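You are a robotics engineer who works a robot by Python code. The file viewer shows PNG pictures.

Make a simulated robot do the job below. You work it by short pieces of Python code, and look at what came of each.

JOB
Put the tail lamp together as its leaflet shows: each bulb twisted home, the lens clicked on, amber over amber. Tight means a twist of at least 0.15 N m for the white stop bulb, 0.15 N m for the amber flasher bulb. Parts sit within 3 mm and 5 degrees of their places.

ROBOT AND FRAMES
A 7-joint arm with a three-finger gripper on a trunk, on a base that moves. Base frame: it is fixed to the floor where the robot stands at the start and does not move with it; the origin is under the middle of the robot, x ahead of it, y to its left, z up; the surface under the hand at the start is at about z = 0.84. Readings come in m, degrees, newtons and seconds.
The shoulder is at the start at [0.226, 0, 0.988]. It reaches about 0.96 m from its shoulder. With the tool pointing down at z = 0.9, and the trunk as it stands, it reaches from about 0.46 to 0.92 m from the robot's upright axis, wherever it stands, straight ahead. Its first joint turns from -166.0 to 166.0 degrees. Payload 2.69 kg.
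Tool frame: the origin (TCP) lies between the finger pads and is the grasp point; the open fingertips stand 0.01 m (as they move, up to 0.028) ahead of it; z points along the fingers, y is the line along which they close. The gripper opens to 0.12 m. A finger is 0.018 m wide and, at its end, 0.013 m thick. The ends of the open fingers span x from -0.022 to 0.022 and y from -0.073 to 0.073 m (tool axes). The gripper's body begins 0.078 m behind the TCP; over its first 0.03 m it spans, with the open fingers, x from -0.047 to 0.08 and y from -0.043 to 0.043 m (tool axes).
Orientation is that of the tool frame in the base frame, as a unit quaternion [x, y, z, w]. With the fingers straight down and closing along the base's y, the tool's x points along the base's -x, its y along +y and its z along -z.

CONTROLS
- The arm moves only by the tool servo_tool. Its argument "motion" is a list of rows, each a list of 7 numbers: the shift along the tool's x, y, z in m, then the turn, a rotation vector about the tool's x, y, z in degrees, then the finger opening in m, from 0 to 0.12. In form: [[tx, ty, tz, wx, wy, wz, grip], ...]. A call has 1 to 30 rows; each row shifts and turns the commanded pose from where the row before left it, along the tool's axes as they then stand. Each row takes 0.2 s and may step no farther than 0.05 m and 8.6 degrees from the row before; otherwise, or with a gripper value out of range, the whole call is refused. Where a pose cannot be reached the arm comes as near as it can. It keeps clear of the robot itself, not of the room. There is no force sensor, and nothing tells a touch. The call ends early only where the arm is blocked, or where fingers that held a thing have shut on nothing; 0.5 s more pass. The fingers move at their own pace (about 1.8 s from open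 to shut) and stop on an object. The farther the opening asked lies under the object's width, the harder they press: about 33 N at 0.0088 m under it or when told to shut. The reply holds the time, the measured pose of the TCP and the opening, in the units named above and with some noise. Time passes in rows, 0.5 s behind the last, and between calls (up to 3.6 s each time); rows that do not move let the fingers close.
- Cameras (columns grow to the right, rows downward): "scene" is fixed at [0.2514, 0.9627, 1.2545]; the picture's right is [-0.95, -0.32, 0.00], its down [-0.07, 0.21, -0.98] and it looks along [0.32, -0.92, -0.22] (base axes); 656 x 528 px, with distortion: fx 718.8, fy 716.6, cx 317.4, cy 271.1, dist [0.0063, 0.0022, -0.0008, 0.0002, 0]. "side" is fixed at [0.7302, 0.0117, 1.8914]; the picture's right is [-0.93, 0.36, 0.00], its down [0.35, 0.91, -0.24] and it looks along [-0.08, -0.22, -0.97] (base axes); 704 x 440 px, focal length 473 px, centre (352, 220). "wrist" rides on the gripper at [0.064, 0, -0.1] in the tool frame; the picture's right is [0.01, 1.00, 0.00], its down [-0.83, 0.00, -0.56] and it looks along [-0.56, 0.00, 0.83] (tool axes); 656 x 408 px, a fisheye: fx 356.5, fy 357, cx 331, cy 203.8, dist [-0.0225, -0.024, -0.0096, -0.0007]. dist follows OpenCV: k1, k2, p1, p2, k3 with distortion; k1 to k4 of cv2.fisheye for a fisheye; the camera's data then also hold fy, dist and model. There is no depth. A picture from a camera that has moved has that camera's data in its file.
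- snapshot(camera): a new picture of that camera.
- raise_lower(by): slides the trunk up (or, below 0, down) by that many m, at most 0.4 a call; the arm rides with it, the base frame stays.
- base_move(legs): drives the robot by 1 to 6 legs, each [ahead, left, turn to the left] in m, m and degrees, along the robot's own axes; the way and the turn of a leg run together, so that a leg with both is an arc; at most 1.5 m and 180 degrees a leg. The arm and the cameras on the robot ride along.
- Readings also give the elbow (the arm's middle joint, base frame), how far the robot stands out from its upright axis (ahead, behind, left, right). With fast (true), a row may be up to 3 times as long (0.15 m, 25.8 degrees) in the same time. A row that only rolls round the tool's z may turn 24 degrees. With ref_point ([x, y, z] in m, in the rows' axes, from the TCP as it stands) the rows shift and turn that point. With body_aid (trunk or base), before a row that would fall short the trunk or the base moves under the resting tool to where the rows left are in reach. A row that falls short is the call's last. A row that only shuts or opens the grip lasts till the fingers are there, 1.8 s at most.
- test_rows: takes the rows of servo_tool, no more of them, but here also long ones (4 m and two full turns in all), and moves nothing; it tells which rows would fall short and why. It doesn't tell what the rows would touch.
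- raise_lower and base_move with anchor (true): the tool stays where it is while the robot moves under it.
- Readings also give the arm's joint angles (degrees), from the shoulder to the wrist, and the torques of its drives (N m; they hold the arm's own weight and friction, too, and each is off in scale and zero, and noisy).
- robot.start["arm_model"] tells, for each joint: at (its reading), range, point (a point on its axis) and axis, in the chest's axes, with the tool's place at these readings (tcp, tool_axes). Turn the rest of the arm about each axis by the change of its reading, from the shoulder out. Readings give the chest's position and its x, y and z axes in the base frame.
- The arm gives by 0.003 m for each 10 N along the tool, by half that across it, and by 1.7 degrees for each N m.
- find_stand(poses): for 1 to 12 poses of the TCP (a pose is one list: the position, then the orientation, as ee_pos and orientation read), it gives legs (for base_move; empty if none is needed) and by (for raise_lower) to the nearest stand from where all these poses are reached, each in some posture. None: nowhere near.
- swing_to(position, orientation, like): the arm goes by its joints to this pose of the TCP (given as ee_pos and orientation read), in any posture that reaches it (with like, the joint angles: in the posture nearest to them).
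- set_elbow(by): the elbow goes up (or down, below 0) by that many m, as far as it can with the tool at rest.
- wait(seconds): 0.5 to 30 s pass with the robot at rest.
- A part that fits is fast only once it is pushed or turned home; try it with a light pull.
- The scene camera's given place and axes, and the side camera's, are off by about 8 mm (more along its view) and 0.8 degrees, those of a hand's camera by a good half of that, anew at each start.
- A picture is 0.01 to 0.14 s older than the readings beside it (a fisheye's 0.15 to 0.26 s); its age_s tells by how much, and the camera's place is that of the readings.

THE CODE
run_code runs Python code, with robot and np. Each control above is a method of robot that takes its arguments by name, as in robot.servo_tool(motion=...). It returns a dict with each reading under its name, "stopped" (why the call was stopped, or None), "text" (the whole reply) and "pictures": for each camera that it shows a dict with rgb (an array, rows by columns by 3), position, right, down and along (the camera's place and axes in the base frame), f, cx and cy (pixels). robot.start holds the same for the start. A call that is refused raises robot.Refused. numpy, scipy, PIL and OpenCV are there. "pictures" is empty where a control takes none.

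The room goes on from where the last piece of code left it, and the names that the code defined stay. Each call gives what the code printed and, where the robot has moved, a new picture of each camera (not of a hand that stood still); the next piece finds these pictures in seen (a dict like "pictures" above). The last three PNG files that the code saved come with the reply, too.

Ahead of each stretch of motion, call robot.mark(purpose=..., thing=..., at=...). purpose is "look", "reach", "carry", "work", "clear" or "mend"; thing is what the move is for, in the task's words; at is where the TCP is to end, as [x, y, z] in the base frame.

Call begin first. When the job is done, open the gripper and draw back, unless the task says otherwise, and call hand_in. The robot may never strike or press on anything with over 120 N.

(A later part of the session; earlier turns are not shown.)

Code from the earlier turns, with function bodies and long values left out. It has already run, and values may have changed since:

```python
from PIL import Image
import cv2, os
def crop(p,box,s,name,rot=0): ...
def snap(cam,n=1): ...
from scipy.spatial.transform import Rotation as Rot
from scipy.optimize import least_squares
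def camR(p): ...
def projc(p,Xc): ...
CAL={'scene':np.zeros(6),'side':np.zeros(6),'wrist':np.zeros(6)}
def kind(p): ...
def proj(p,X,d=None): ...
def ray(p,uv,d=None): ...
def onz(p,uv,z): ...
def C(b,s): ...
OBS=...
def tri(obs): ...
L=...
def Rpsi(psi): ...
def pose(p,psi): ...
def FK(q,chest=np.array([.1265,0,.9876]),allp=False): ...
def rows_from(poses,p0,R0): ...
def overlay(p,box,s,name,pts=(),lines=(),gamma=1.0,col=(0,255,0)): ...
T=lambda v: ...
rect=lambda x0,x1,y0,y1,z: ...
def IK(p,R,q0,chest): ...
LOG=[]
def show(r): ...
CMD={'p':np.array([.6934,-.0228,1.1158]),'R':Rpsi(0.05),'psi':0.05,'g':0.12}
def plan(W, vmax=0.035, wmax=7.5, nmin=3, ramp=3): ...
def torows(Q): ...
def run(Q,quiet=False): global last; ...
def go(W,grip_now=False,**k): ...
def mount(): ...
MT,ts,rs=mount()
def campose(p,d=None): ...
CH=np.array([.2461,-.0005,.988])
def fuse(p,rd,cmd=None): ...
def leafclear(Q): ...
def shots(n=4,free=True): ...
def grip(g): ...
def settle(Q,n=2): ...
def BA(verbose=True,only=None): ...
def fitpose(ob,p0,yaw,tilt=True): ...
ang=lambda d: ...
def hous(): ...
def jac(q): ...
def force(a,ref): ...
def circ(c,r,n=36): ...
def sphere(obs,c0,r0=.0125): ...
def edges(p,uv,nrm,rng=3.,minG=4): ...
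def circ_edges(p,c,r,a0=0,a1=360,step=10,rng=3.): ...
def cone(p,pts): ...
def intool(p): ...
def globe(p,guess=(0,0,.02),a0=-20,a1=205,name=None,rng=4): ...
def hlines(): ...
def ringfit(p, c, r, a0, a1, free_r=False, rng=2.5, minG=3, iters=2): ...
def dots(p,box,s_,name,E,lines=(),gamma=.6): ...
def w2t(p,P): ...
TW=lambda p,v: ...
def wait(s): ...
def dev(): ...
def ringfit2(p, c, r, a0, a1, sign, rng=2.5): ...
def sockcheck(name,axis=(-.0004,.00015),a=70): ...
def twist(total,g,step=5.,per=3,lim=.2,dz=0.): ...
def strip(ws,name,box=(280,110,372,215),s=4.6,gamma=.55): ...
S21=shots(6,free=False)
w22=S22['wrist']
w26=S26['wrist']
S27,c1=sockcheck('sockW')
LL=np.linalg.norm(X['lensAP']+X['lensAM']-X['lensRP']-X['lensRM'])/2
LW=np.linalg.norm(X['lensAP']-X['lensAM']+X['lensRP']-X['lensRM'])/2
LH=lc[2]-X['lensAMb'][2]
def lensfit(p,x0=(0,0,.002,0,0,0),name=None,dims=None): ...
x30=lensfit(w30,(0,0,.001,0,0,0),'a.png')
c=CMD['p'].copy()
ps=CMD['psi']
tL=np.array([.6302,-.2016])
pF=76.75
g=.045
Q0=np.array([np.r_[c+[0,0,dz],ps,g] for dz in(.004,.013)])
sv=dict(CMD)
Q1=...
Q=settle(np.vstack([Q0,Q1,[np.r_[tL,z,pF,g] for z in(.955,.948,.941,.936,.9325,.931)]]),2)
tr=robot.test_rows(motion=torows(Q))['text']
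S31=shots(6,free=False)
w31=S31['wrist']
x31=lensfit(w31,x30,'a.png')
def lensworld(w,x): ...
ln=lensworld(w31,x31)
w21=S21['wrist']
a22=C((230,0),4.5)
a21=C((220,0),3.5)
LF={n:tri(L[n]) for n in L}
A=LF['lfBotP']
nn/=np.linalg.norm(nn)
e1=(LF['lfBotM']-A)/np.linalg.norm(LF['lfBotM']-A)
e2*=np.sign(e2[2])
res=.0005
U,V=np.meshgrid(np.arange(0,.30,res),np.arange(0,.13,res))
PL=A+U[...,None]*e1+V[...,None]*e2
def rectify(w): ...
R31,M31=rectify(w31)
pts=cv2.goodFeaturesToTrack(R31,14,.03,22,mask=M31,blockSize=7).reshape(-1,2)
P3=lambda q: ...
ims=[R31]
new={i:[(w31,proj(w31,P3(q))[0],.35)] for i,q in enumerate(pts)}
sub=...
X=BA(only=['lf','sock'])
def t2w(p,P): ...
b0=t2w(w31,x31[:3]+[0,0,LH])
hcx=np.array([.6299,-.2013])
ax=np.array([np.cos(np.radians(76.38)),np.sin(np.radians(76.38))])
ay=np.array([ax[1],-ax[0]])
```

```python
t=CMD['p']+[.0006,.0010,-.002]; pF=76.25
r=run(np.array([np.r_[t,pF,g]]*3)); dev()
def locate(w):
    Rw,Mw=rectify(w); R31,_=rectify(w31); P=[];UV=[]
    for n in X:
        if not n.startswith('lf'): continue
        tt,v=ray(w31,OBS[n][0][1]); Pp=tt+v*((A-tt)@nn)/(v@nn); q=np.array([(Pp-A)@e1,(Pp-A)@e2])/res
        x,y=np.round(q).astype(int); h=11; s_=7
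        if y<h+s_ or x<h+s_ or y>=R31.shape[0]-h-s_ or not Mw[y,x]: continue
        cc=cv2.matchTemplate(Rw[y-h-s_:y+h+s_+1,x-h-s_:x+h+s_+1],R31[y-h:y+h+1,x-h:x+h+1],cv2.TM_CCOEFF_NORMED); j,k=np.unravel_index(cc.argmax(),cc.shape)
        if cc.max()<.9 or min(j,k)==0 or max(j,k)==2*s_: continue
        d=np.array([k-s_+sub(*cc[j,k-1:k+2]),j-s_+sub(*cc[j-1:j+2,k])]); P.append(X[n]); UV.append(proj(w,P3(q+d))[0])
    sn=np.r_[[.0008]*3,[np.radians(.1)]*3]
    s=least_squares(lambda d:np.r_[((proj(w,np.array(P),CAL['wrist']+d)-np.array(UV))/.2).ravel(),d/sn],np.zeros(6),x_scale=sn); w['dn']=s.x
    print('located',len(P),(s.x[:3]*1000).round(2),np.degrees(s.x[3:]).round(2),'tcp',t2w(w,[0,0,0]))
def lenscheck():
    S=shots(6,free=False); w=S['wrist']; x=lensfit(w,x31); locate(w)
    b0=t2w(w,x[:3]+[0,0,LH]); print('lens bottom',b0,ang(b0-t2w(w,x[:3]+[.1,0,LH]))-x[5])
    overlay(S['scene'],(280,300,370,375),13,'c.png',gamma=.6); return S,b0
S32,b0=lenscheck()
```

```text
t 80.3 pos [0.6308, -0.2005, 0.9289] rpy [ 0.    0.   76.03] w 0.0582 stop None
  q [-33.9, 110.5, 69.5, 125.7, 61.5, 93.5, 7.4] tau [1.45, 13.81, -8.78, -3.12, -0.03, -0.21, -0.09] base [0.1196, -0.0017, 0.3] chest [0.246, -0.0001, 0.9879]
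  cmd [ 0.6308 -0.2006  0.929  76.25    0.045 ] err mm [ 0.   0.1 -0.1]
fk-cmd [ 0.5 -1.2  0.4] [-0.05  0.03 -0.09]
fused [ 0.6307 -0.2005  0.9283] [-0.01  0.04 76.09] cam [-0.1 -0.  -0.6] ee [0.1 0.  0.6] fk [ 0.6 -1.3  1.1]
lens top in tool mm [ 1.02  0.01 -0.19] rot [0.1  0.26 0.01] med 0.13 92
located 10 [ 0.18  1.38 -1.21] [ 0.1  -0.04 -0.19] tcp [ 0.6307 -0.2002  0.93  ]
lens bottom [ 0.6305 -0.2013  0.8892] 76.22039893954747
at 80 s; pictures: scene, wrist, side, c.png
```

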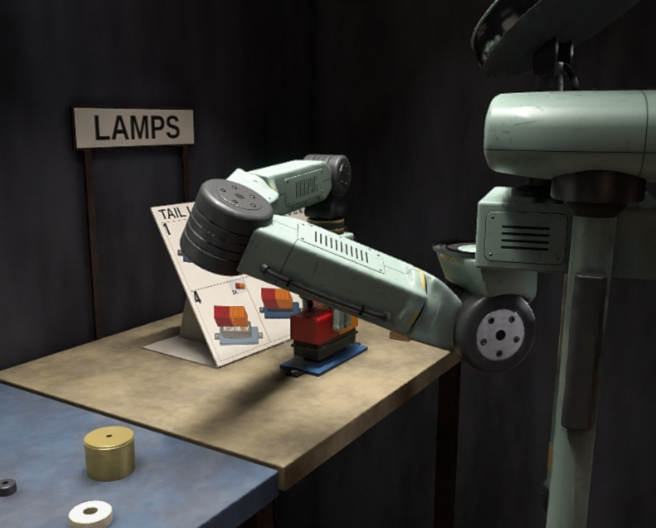

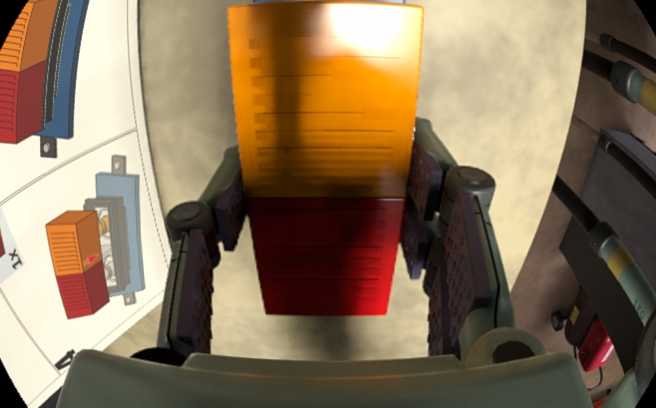

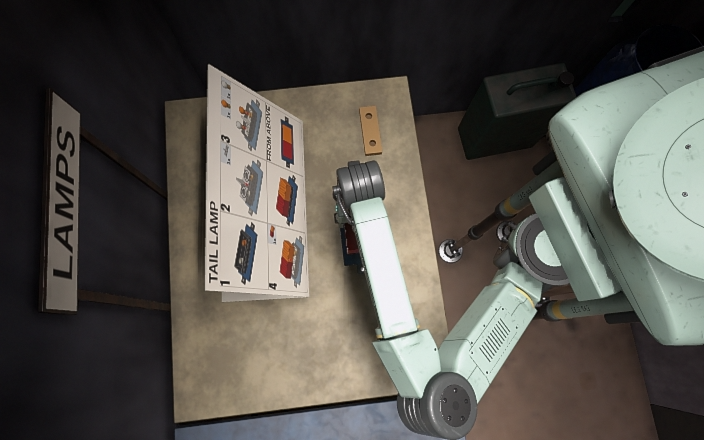

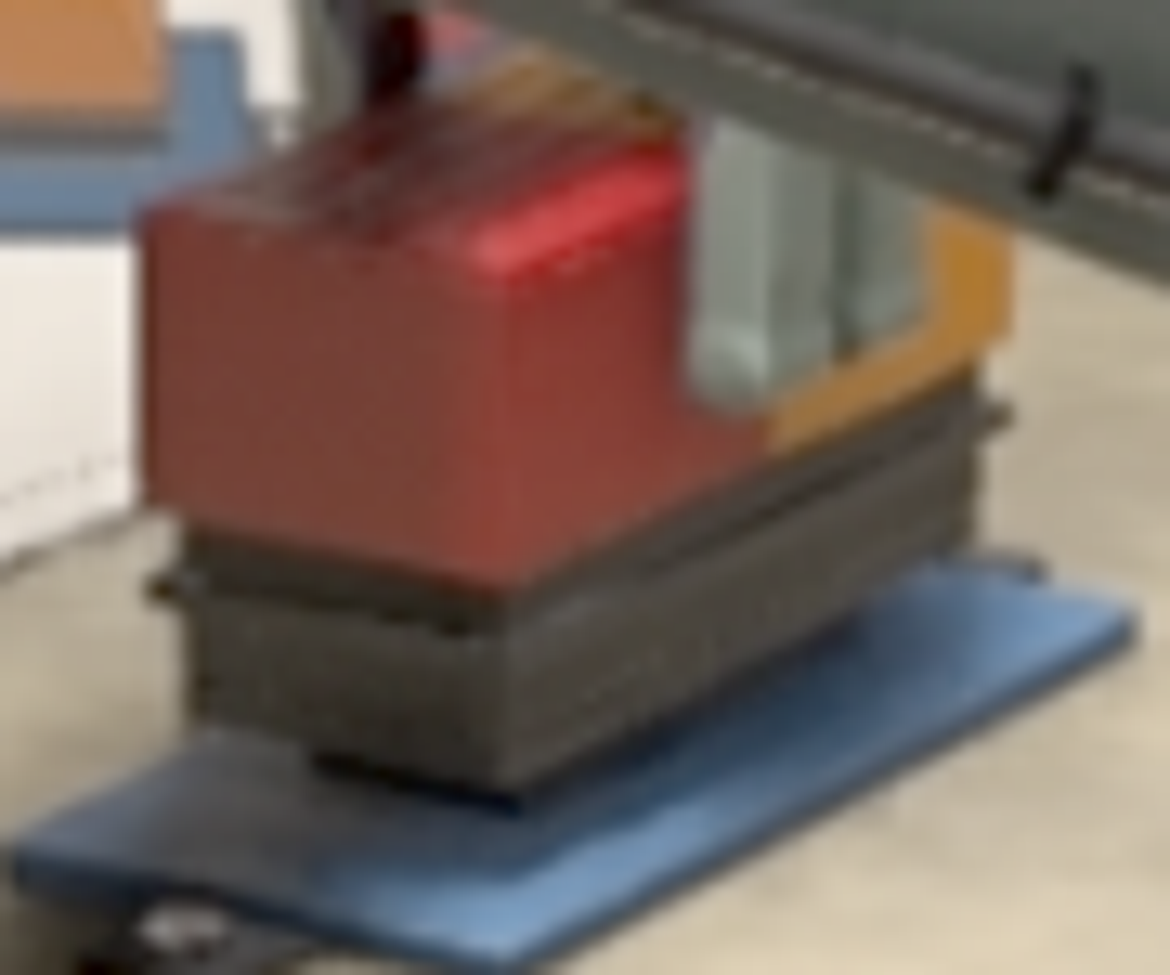

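```python
ref=LOG[-1]; t=CMD['p']+[-.0005,0,0]; pF=76.35
r=run(np.array([np.r_[t+[0,0,dz],pF,g] for dz in(-.001,-.0025,-.004,-.0055,-.007,-.008,-.008)])); force(LOG[-1],ref); dev()
S33,b0=lenscheck()
```

```text
t 81.9 pos [0.6305, -0.2013, 0.9227] rpy [-0.16 -0.02 76.03] w 0.0582 stop None
  q [-34.0, 110.2, 70.2, 126.4, 62.2, 92.9, 7.2] tau [0.97, 12.73, -8.5, -2.88, 0.14, -0.32, -0.08] base [0.1196, -0.0017, 0.3] chest [0.246, -0.0001, 0.9879]
  cmd [ 0.6303 -0.2006  0.921  76.35    0.045 ] err mm [ 0.2 -0.7  1.7]
  F [ 0.66 -0.47 -2.43 -0.  ] fk [ 0.6308 -0.2013  0.923 ] [-0.05  0.01 76.12]
fk-cmd [ 0.5 -0.7  2. ] [-0.02 -0.05 -0.23]
fused [ 0.6305 -0.2008  0.9224] [-0.12  0.03 76.11] cam [-0.   0.5 -0.3] ee [ 0.  -0.5  0.3] fk [ 0.3 -0.5  0.5]
lens top in tool mm [ 1.11  0.02 -0.35] rot [0.1  0.33 0.05] med 0.12 91
located 9 [ 0.15  0.61 -0.05] [-0.02  0.   -0.02] tcp [ 0.6304 -0.2003  0.9228]
lens bottom [ 0.6302 -0.2014  0.8823] 76.08220518850304
at 82 s; pictures: scene, wrist, side, c.png
```

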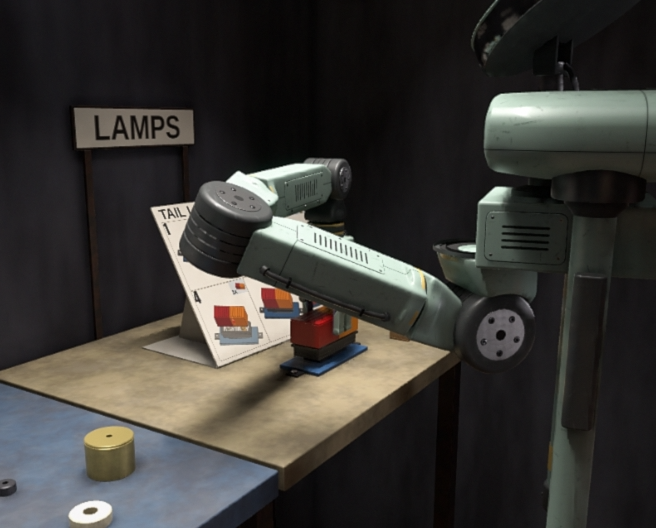

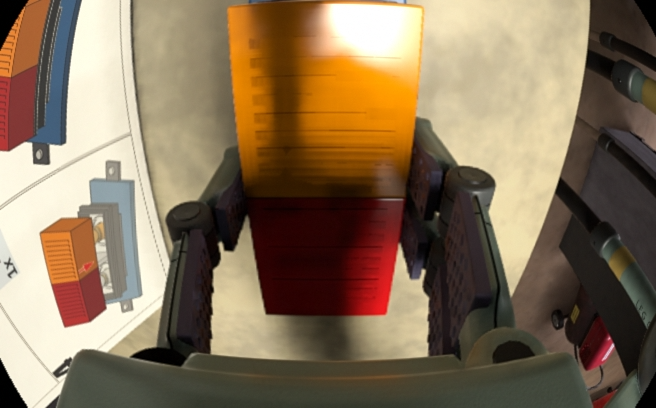

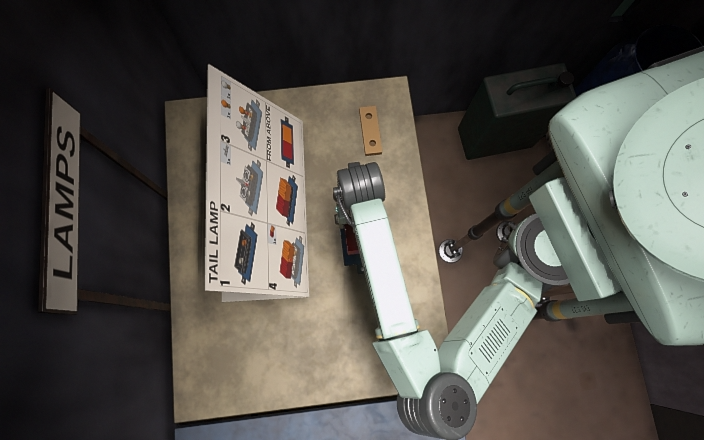

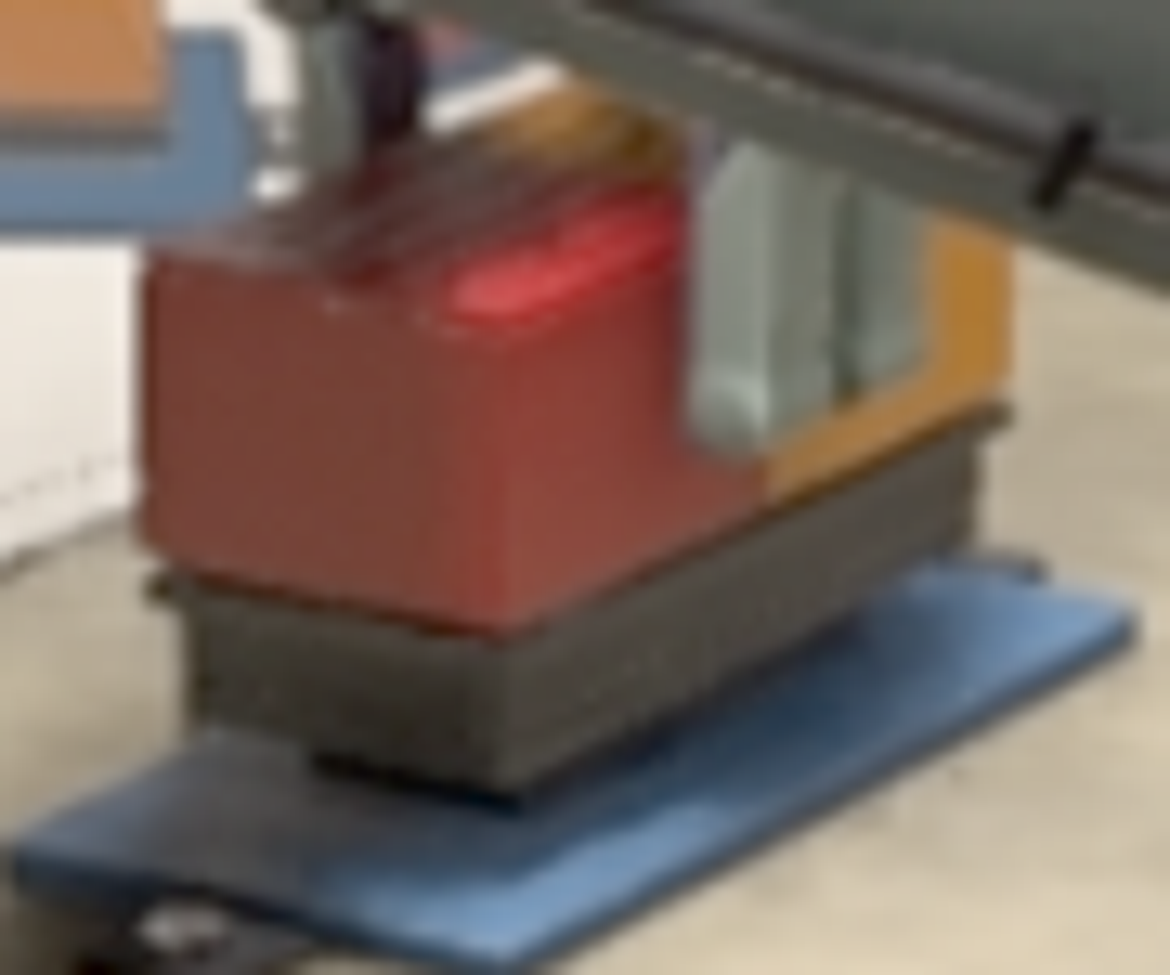

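```python
robot.mark(purpose='work',thing='lens',at=[.6303,-.2004,.9185])
for k in range(3):
    t=CMD['p'].copy()
    r=run(np.array([np.r_[t+[0,0,dz],pF,g] for dz in(-.001,-.002,-.003)])); F=force(LOG[-1],ref); dev()
    if r['stopped'] or F[2]<-28: break
S34,b0=lenscheck()
```

```text
t 82.8 pos [0.6292, -0.2, 0.9202] rpy [ 0.09 -0.07 76.19] w 0.0582 stop None
  q [-33.9, 110.0, 70.5, 126.5, 62.4, 92.8, 7.1] tau [0.25, 12.35, -7.75, -2.58, 0.15, -0.29, -0.04] base [0.1196, -0.0017, 0.3] chest [0.2458, 0.0, 0.988]
  cmd [ 0.6303 -0.2006  0.918  76.35    0.045 ] err mm [-1.1  0.6  2.2]
  F [ 0.9  -0.14 -4.7  -0.03] fk [ 0.6307 -0.2014  0.9207] [ 0.08 -0.   76.15]
fk-cmd [ 0.4 -0.8  2.7] [ 0.02  0.08 -0.2 ]
t 83.5 pos [0.6292, -0.2001, 0.9202] rpy [ 0.09 -0.07 76.19] w 0.0582 stop None
  q [-33.8, 110.0, 70.6, 126.5, 62.4, 92.8, 7.1] tau [1.86, 11.43, -5.28, -0.99, 0.05, -0.37, 0.02] base [0.1196, -0.0017, 0.3] chest [0.2452, -0.0008, 0.9888]
  cmd [ 0.6303 -0.2006  0.915  76.35    0.045 ] err mm [-1.1  0.5  5.2]
  F [  0.15  -0.82 -13.03  -0.12] fk [ 0.6304 -0.2017  0.9201] [ 0.15 -0.06 76.08]
fk-cmd [ 0.1 -1.1  5.1] [ 0.1   0.13 -0.27]
t 84.2 pos [0.6292, -0.2, 0.9202] rpy [ 0.09 -0.07 76.19] w 0.0582 stop None
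  q [-33.8, 110.0, 70.6, 126.4, 62.4, 92.7, 7.2] tau [0.66, 10.33, -2.78, 0.75, -0.32, 0.04, 0.02] base [0.1196, -0.0017, 0.3] chest [0.2449, -0.0007, 0.9889]
  cmd [ 0.6303 -0.2006  0.912  76.35    0.045 ] err mm [-1.1  0.6  8.2]
  F [ -1.02   1.33 -20.38  -0.09] fk [ 0.6309 -0.2023  0.9204] [ 0.14  0.08 76.07]
fk-cmd [ 0.6 -1.7  8.4] [-0.05  0.15 -0.28]
fused [ 0.6297 -0.2     0.9202] [ 0.07  0.03 76.14] cam [ 0.5 -0.  -0. ] ee [-0.5  0.   0. ] fk [ 1.1 -2.2  0.2]
lens top in tool mm [ 1.04 -0.   -0.27] rot [0.05 0.3  0.03] med 0.15 91
located 9 [-0.32 -0.28 -0.23] [ 0.01 -0.05  0.02] tcp [ 0.6301 -0.2005  0.9202]
lens bottom [ 0.6298 -0.2015  0.8795] 76.06007137271966
at 84 s; pictures: scene, wrist, side, c.png
```

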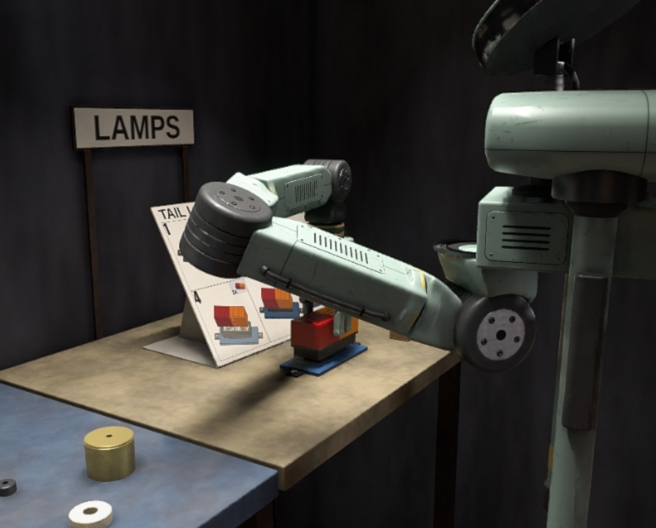

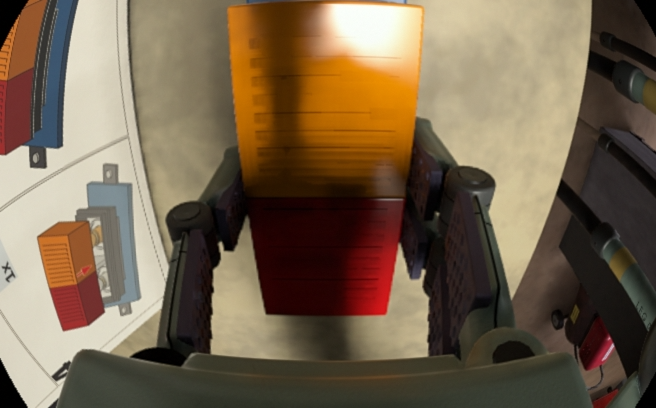

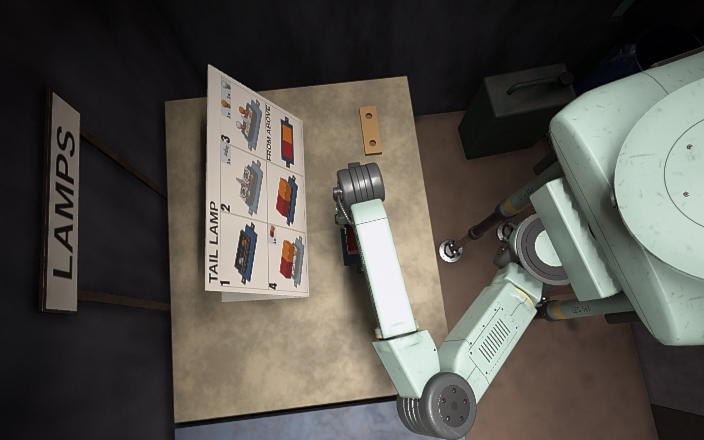

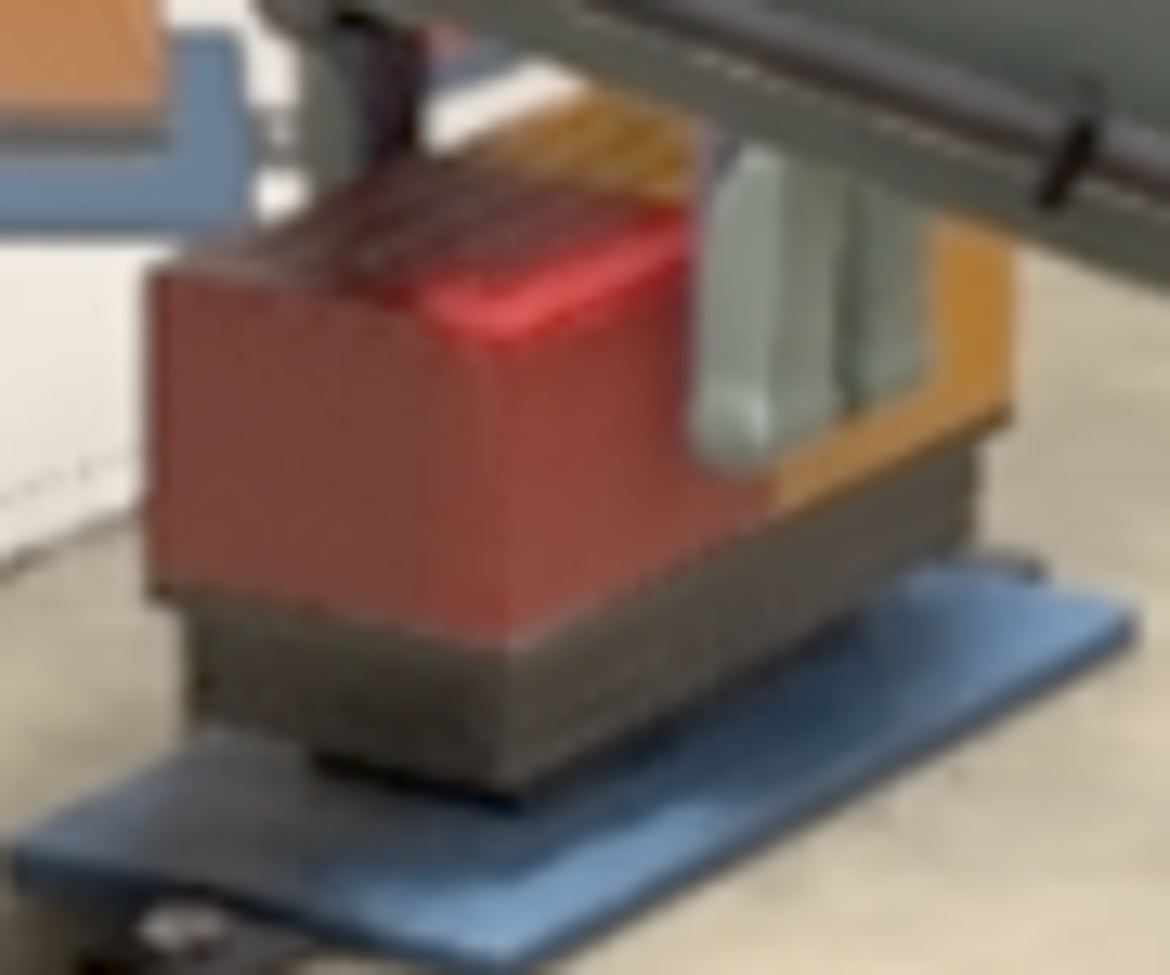

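```python
t=CMD['p'].copy()
r=run(np.array([np.r_[t+[0,0,dz],pF,g] for dz in(-.001,-.002,-.002)])); F=force(LOG[-1],ref); dev()
z0=FK(LOG[-1]['joint angles'],CH)[0][2]
r=run(np.array([np.r_[t[:2],z,pF,g] for z in(z0-.007,z0-.003,z0,z0+.0015,z0+.0025,z0+.0025)])); F=force(LOG[-1],ref); dev()
S35,b0=lenscheck()
for S in(S33,S34,S35): print(S['scene']['rgb'][340:348,290:295].mean(2).round(0).astype(int).T.tolist())
```

```text
t 84.9 pos [0.6292, -0.2, 0.9202] rpy [ 0.09 -0.07 76.19] w 0.0582 stop None
  q [-33.8, 110.0, 70.7, 126.4, 62.5, 92.7, 7.2] tau [1.76, 10.28, -2.4, 0.71, 0.07, -0.65, -0.05] base [0.1196, -0.0016, 0.3] chest [0.2456, 0.0001, 0.9886]
  cmd [ 0.6303 -0.2006  0.91   76.35    0.045 ] err mm [-1.1  0.6 10.2]
  F [  0.03  -1.86 -23.24  -0.05] fk [ 0.6314 -0.202   0.9199] [ 0.11  0.01 76.11]
fk-cmd [ 1.1 -1.4  9.9] [ 0.02  0.1  -0.24]
t 86.5 pos [0.6299, -0.2002, 0.9249] rpy [ 0.09 -0.07 76.19] w 0.0582 stop None
  q [-33.9, 110.3, 70.0, 126.2, 62.0, 93.1, 7.2] tau [1.5, 13.57, -8.37, -3.52, 0.11, -0.21, 0.02] base [0.1196, -0.0017, 0.3] chest [0.2453, 0.0001, 0.9879]
  cmd [ 0.6303 -0.2006  0.9224 76.35    0.045 ] err mm [-0.4  0.4  2.5]
  F [ 0.85 -0.15 -0.5  -0.09] fk [ 0.6308 -0.2017  0.9248] [-0.04 -0.02 76.12]
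fk-cmd [ 0.5 -1.1  2.5] [ 0.01 -0.04 -0.23]
fused [ 0.6302 -0.2005  0.9242] [-0.   -0.03 76.21] cam [ 0.3 -0.3 -0.7] ee [-0.3  0.3  0.7] fk [ 0.5 -1.2  0.6]
lens top in tool mm [ 1.   -0.02 -0.21] rot [0.02 0.27 0.02] med 0.2 92
located 9 [-0.25 -0.27 -0.13] [ 0.06 -0.01  0.  ] tcp [ 0.6304 -0.201   0.9241]
lens bottom [ 0.6302 -0.202   0.8834] 76.17452946756377
[[58, 71, 100, 136, 120, 110, 122, 134], [36, 41, 73, 114, 65, 44, 75, 120], [37, 36, 47, 65, 30, 17, 54, 109], [40, 39, 38, 34, 26, 24, 36, 73], [40, 40, 39, 30, 24, 25, 24, 32]]
[[79, 99, 108, 112, 118, 112, 122, 135], [46, 51, 53, 54, 54, 47, 77, 120], [37, 36, 37, 37, 36, 22, 53, 108], [40, 40, 40, 40, 39, 27, 36, 72], [40, 40, 40, 40, 39, 29, 26, 34]]
[[79, 116, 139, 141, 121, 111, 122, 135], [53, 100, 138, 128, 69, 45, 76, 120], [45, 90, 124, 93, 40, 15, 52, 109], [41, 63, 80, 49, 34, 20, 33, 71], [40, 40, 34, 21, 33, 26, 21, 32]]
at 87 s; pictures: scene, wrist, side, c.png
```

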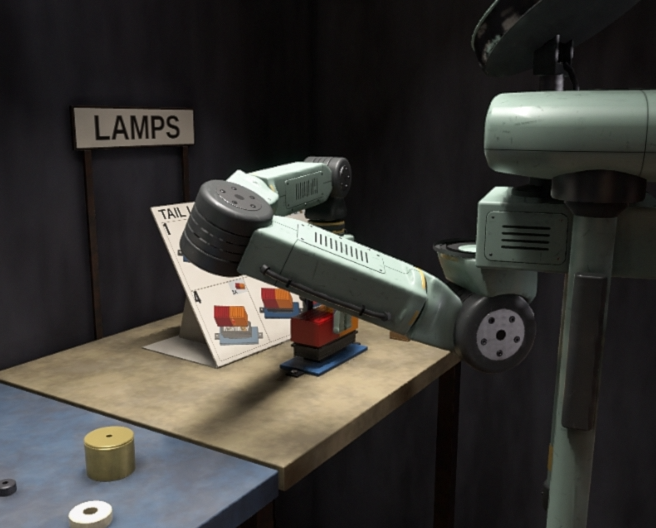

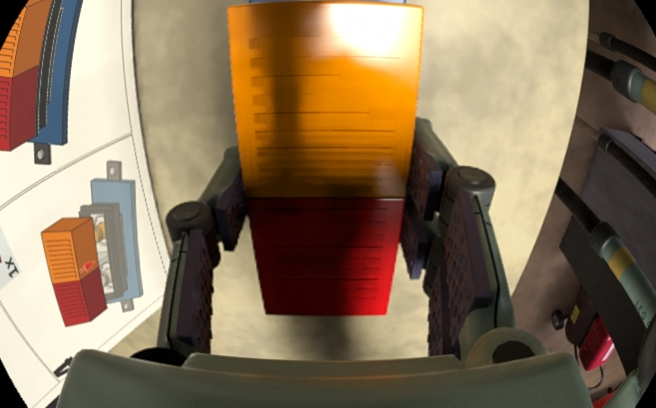

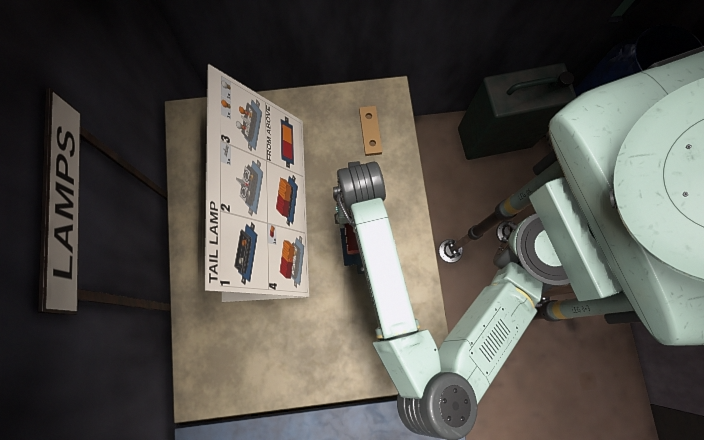

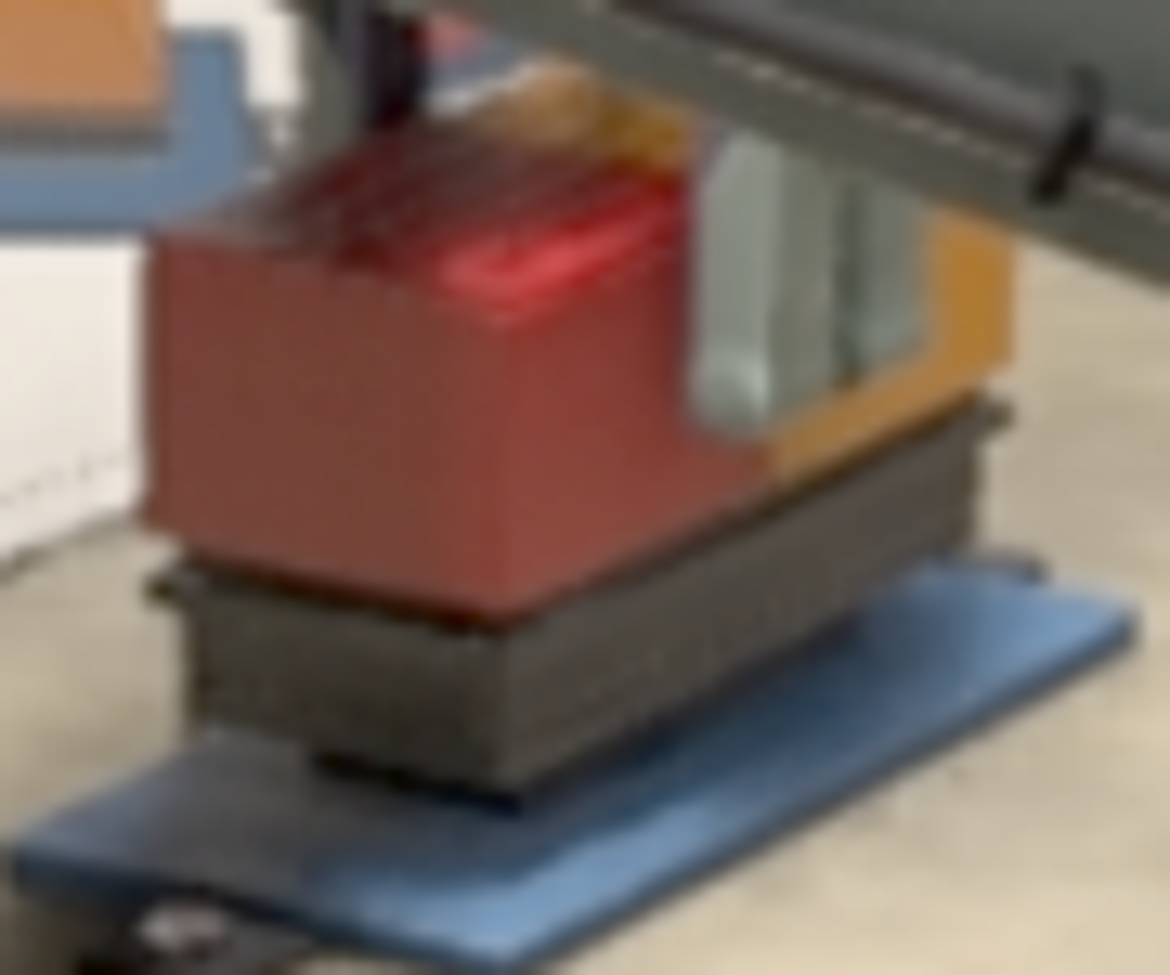

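```python
robot.mark(purpose='mend',thing='lens',at=[.6301,-.2004,.920])
t=CMD['p'].copy(); t[0]-=.0001
r=run(np.array([np.r_[t[:2],z,pF,g] for z in(.926,.931,.936,.938,.936,.933,.930,.9285,.9285,.9285)])); dev()
ref=LOG[-1]
S36,b0=lenscheck()
```

```text
t 88.6 pos [0.6297, -0.201, 0.9274] rpy [ 0.    0.   76.19] w 0.0582 stop None
  q [-33.9, 110.6, 69.4, 125.8, 61.4, 93.4, 7.3] tau [1.09, 13.4, -8.92, -2.89, 0.04, -0.2, -0.02] base [0.1196, -0.0017, 0.3] chest [0.2452, 0.0002, 0.9878]
  cmd [ 0.6302 -0.2006  0.9285 76.35    0.045 ] err mm [-0.5 -0.4 -1.1]
fk-cmd [ 0.2 -1.6  1.4] [-0.11 -0.   -0.22]
fused [ 0.6299 -0.201   0.9281] [-0.06  0.08 76.15] cam [ 0.2 -0.   0.7] ee [-0.2  0.  -0.7] fk [ 0.5 -1.2  1.8]
lens top in tool mm [ 1.02 -0.01 -0.23] rot [0.03 0.28 0.02] med 0.2 92
located 10 [-0.03  0.45 -0.24] [-0.05 -0.03 -0.  ] tcp [ 0.6301 -0.2007  0.9286]
lens bottom [ 0.6299 -0.2017  0.8879] 76.11659245462202
at 89 s; pictures: scene, wrist, side, c.png
```

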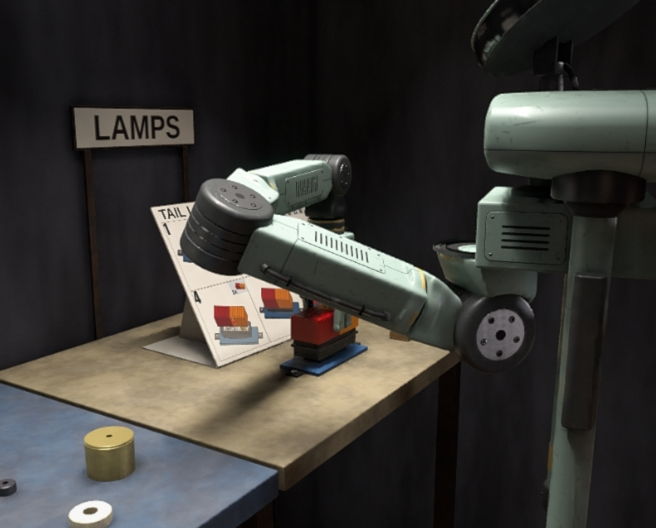

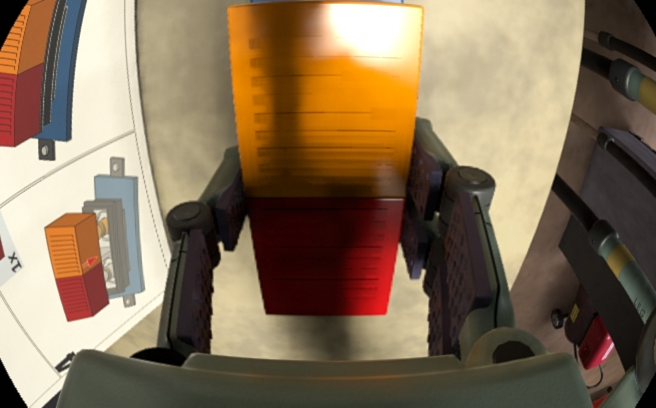

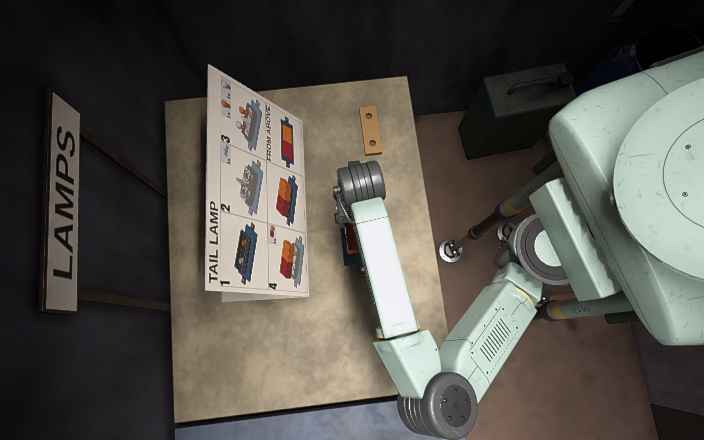

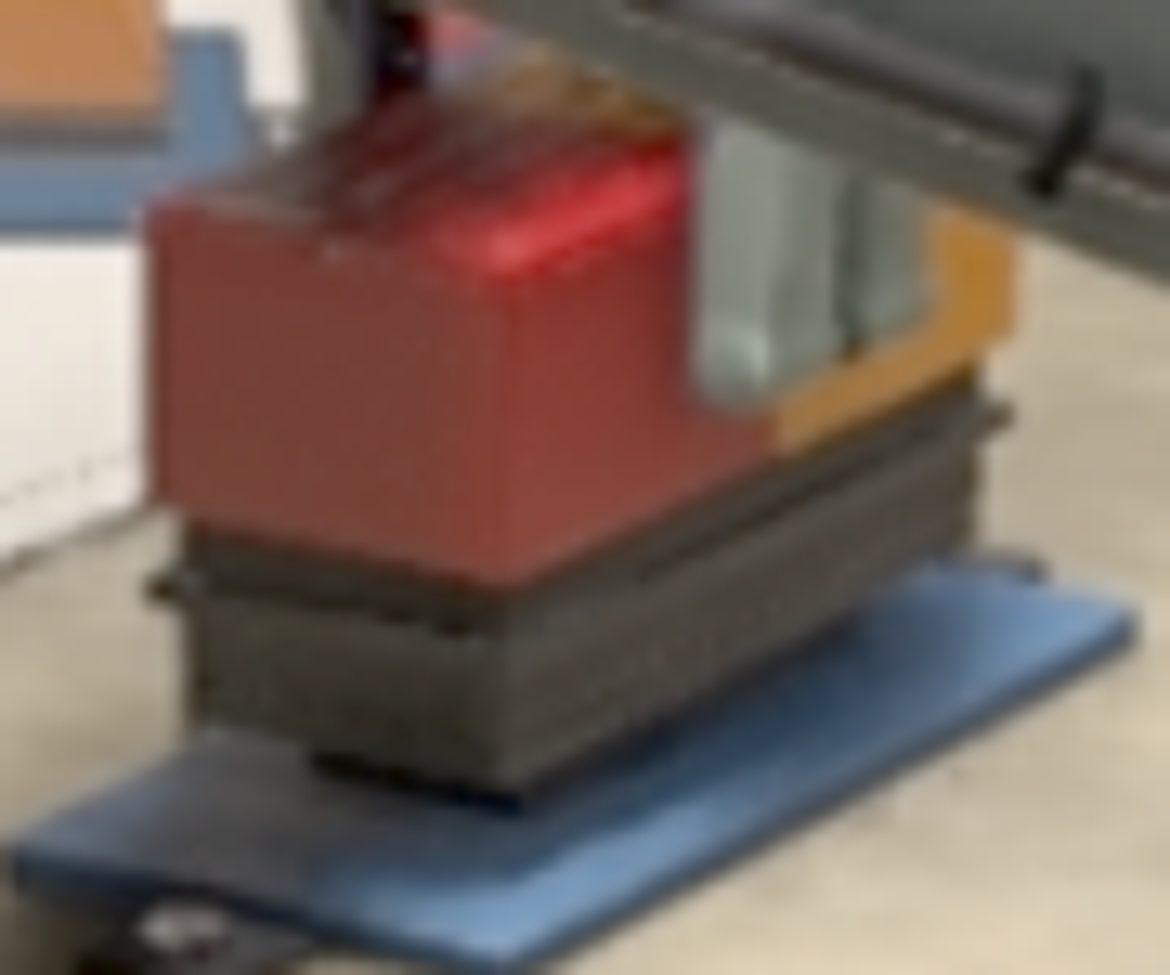

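```python
t=CMD['p'].copy(); t[1]+=.0003; pF=76.45
import io,contextlib
def step(zs):
    with contextlib.redirect_stdout(io.StringIO()):
        r=run(np.array([np.r_[t[:2],z,pF,g] for z in zs])); F=force(LOG[-1],ref)
    p,_=FK(r['joint angles'],CH); im=snap('scene',2)['rgb'][339:346,291:293].mean(2)
    print(r['time'],'cmd %.4f'%zs[-1],'ee',r['ee_pos'],'fk %.4f'%p[2],'F',F.round(1),'tau3',r['joint torques'][2],r['stopped'],im[:,0].round(0).astype(int))
    return r,F
r,F=step([.927,.9255,.924,.923])
for z in(.922,.921,.920,.919,.918,.917,.916,.915):
    r,F=step([z])
    if r['stopped'] or F[2]<-25: break
```

```text
89.6 cmd 0.9230 ee [0.6297, -0.1999, 0.9283] fk 0.9275 F [ 2.4 -2.1 -9.3  0. ] tau3 -5.9 None [ 50  93 134 140 126  70  45]
90.0 cmd 0.9220 ee [0.6306, -0.2008, 0.924] fk 0.9248 F [ 1.3 -0.2 -1.4  0.1] tau3 -8.34 None [ 34  35  57 114 128  69  45]
90.4 cmd 0.9210 ee [0.6303, -0.2006, 0.9233] fk 0.9235 F [1.1 3.6 0.9 0.2] tau3 -8.95 None [ 40  44  50  80 116  66  46]
90.9 cmd 0.9200 ee [0.6296, -0.2002, 0.9222] fk 0.9227 F [ 1.1  1.3 -2.   0.1] tau3 -8.12 None [ 40  44  45  61 104  65  46]
91.3 cmd 0.9190 ee [0.63, -0.2015, 0.9217] fk 0.9216 F [ 0.8 -0.1 -7.   0.1] tau3 -7.06 None [39 45 47 52 70 53 48]
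91.7 cmd 0.9180 ee [0.6309, -0.201, 0.9213] fk 0.9211 F [-0.2  0.5 -2.8  0.1] tau3 -7.63 None [44 47 53 57 59 53 47]
92.0 cmd 0.9170 ee [0.6309, -0.201, 0.9213] fk 0.9206 F [ 0.5 -0.2 -7.5  0.1] tau3 -6.56 None [44 48 52 57 59 53 47]
92.4 cmd 0.9160 ee [0.6309, -0.201, 0.9213] fk 0.9208 F [  2.6  -0.3 -10.2   0. ] tau3 -5.75 None [45 48 52 58 58 54 46]
92.8 cmd 0.9150 ee [0.6309, -0.201, 0.9213] fk 0.9208 F [  0.1  -0.6 -12.6   0.1] tau3 -4.96 None [44 47 52 57 58 53 46]
at 93 s; pictures: scene, wrist, side
```

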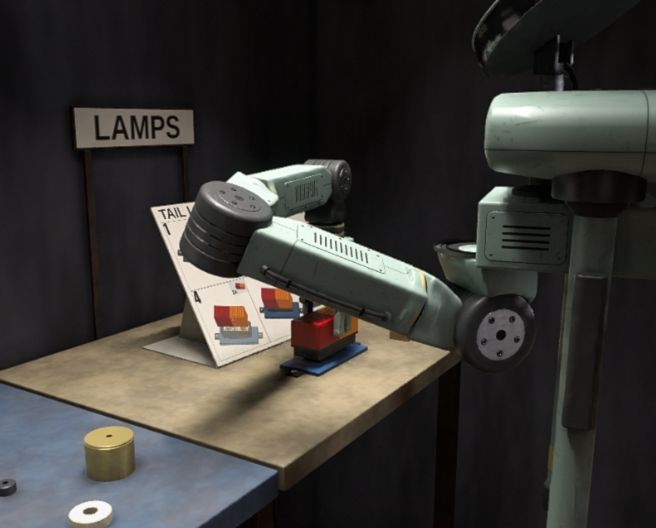

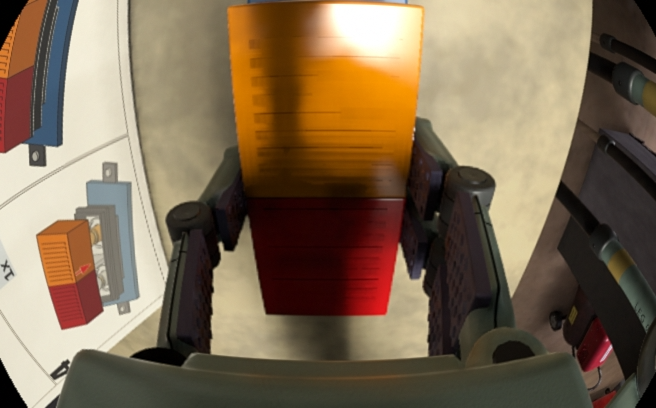

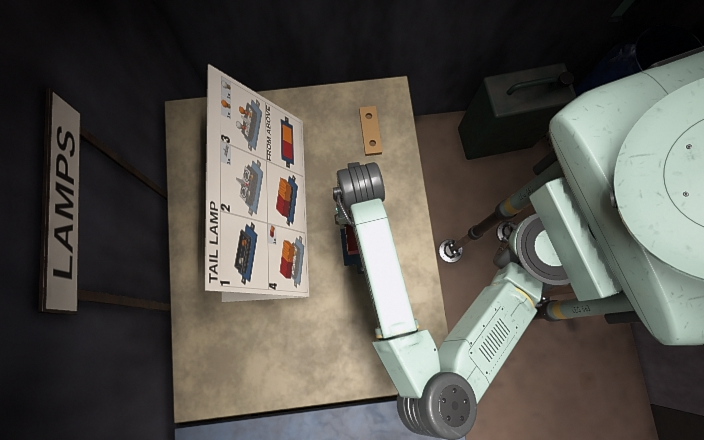

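```python
for zs in([.9135,.912,.9105],[.909,.9075],[.906,.905],[.904,.903]):
    r,F=step(zs)
    if r['stopped'] or F[2]<-40 or FK(r['joint angles'],CH)[0][2]<.9185: print(r['text']); break
S37,b0=lenscheck()
```

```text
93.7 cmd 0.9105 ee [0.6309, -0.201, 0.9213] fk 0.9201 F [  0.7  -2.1 -25.    0.1] tau3 -1.58 None [42 46 52 57 58 53 47]
94.2 cmd 0.9075 ee [0.6309, -0.201, 0.9213] fk 0.9196 F [ -0.2  -2.5 -30.4   0. ] tau3 -0.4 None [43 47 52 57 58 54 46]
94.8 cmd 0.9050 ee [0.6307, -0.2009, 0.921] fk 0.9192 F [  1.8  -2.2 -38.8  -0.1] tau3 2.41 None [43 46 53 57 59 55 48]
95.5 cmd 0.9030 ee [0.6306, -0.2009, 0.9186] fk 0.9179 F [ -1.2  -2.8 -38.8   0. ] tau3 2.19 None [42 47 52 57 59 55 47]
time: 95.5
ee_pos: [0.6306, -0.2009, 0.9186]
orientation: [-0.621, 0.784, -0.005, 0.002]
width: 0.0582
joint angles: [-34.0, 110.0, 70.8, 126.9, 63.0, 92.2, 6.5]
joint torques: [2.19, 8.12, 2.19, 3.7, -0.18, -0.85, -0.07]
elbow: [0.6407, 0.1601, 1.1196]
joints allow a turn about the tool's z of: [170.0, -180.0]
trunk travel left (down, up): [-0.565, 0.049]
robot x, y, heading: [0.1196, -0.0017, 0.3]
stands out: [0.595, 0.306, 0.306, 0.306]
chest position: [0.2432, 0.0009, 0.9884]
chest axes: [[1.0, 0.0011, 0.002], [-0.0011, 1.0, -0.001], [-0.002, 0.001, 1.0]]
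fused [ 0.6296 -0.1999  0.9186] [-0.52  0.21 76.69] cam [-1.  1. -0.] ee [ 1. -1.  0.] fk [ 1.7 -2.3 -0.7]
lens top in tool mm [ 1.26 -0.25 -1.71] rot [-0.11 -0.1   0.14] med 0.11 89
located 9 [-0.27 -0.26 -0.44] [ 0.01 -0.04  0.02] tcp [ 0.6298 -0.2004  0.9188]
lens bottom [ 0.6301 -0.202   0.8796] 76.50380470215511
at 96 s; pictures: scene, wrist, side, c.png
```

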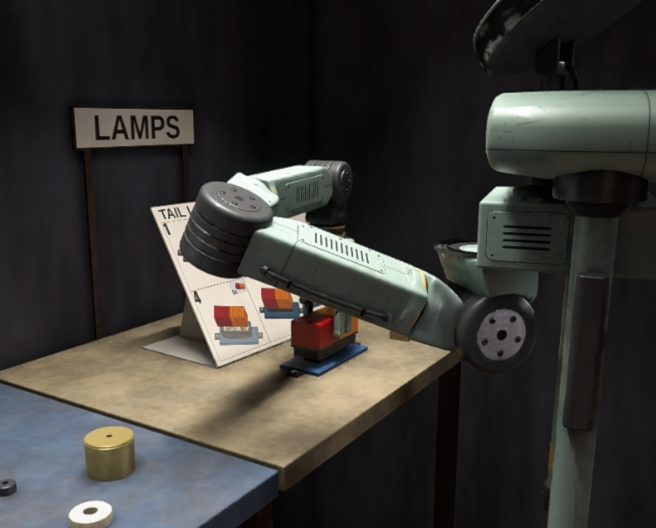

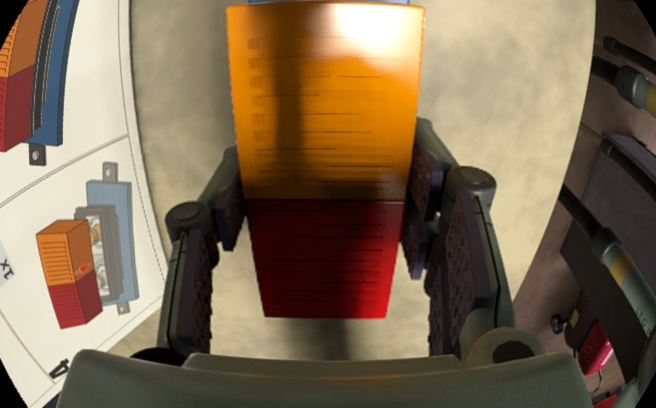

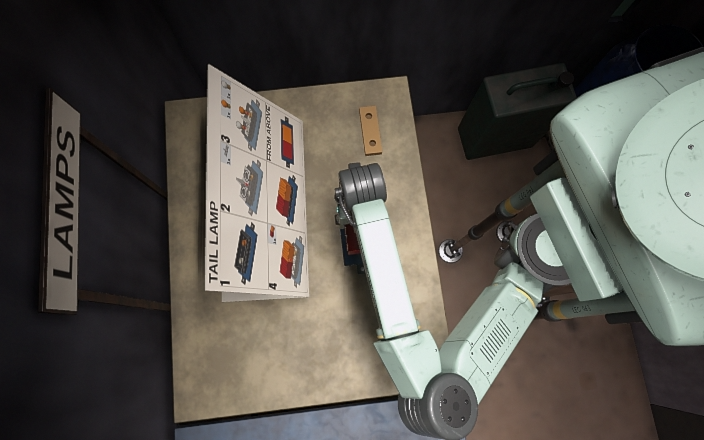

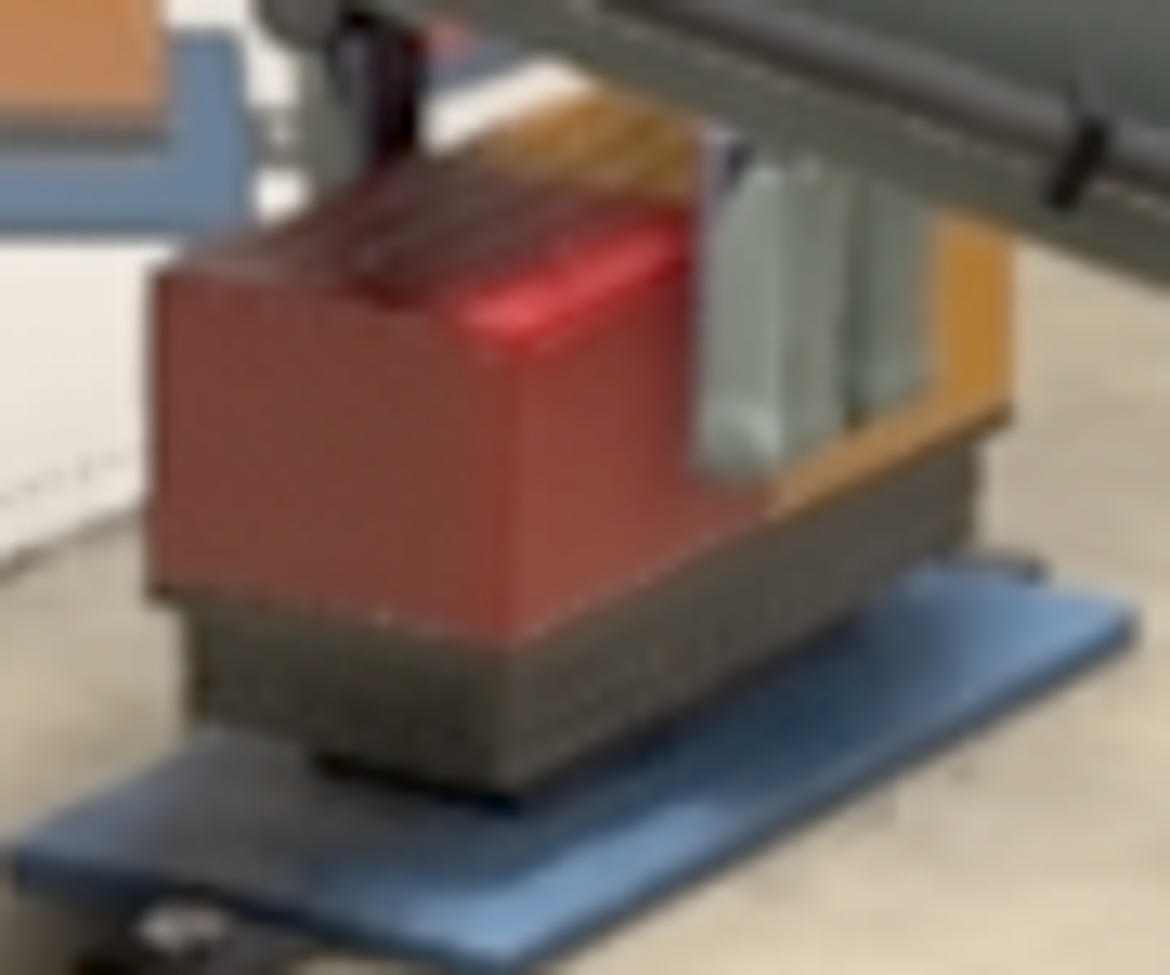

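```python
robot.mark(purpose='work',thing='lens',at=[.6302,-.2004,.919])
r,F=step([.906,.909,.912,.9135,.9145])
for z in(.916,.917,.918,.9187,.9194,.920,.9206):
    r,F=step([z])
    if r['stopped'] or F[2]>3.5 or FK(r['joint angles'],CH)[0][2]>.9212: break
```

```text
96.7 cmd 0.9145 ee [0.6307, -0.2009, 0.9186] fk 0.9194 F [ 0.9 -3.  -7.3  0.1] tau3 -6.72 None [43 48 53 57 59 56 48]
97.1 cmd 0.9160 ee [0.6307, -0.201, 0.9186] fk 0.9191 F [-0.  -2.4 -2.9  0. ] tau3 -8.46 None [44 47 52 56 58 55 47]
97.6 cmd 0.9170 ee [0.6307, -0.2009, 0.9186] fk 0.9197 F [-1.2  0.6 -2.4  0. ] tau3 -7.93 None [43 47 52 58 59 56 48]
98.0 cmd 0.9180 ee [0.6307, -0.2009, 0.9186] fk 0.9194 F [-0.2  0.4  0.9 -0. ] tau3 -8.85 None [44 47 52 57 60 54 47]
98.5 cmd 0.9187 ee [0.6307, -0.201, 0.9186] fk 0.9194 F [-0.3 -0.   3.3  0. ] tau3 -9.72 None [44 48 52 56 59 55 47]
98.8 cmd 0.9194 ee [0.6307, -0.201, 0.9186] fk 0.9194 F [-0.6  0.8  3.2  0. ] tau3 -9.15 None [43 48 52 58 59 55 47]
99.1 cmd 0.9200 ee [0.6307, -0.201, 0.9186] fk 0.9194 F [-0.5  0.9  7.9 -0. ] tau3 -10.47 None [44 47 52 56 59 55 47]
at 99 s; pictures: scene, wrist, side
```

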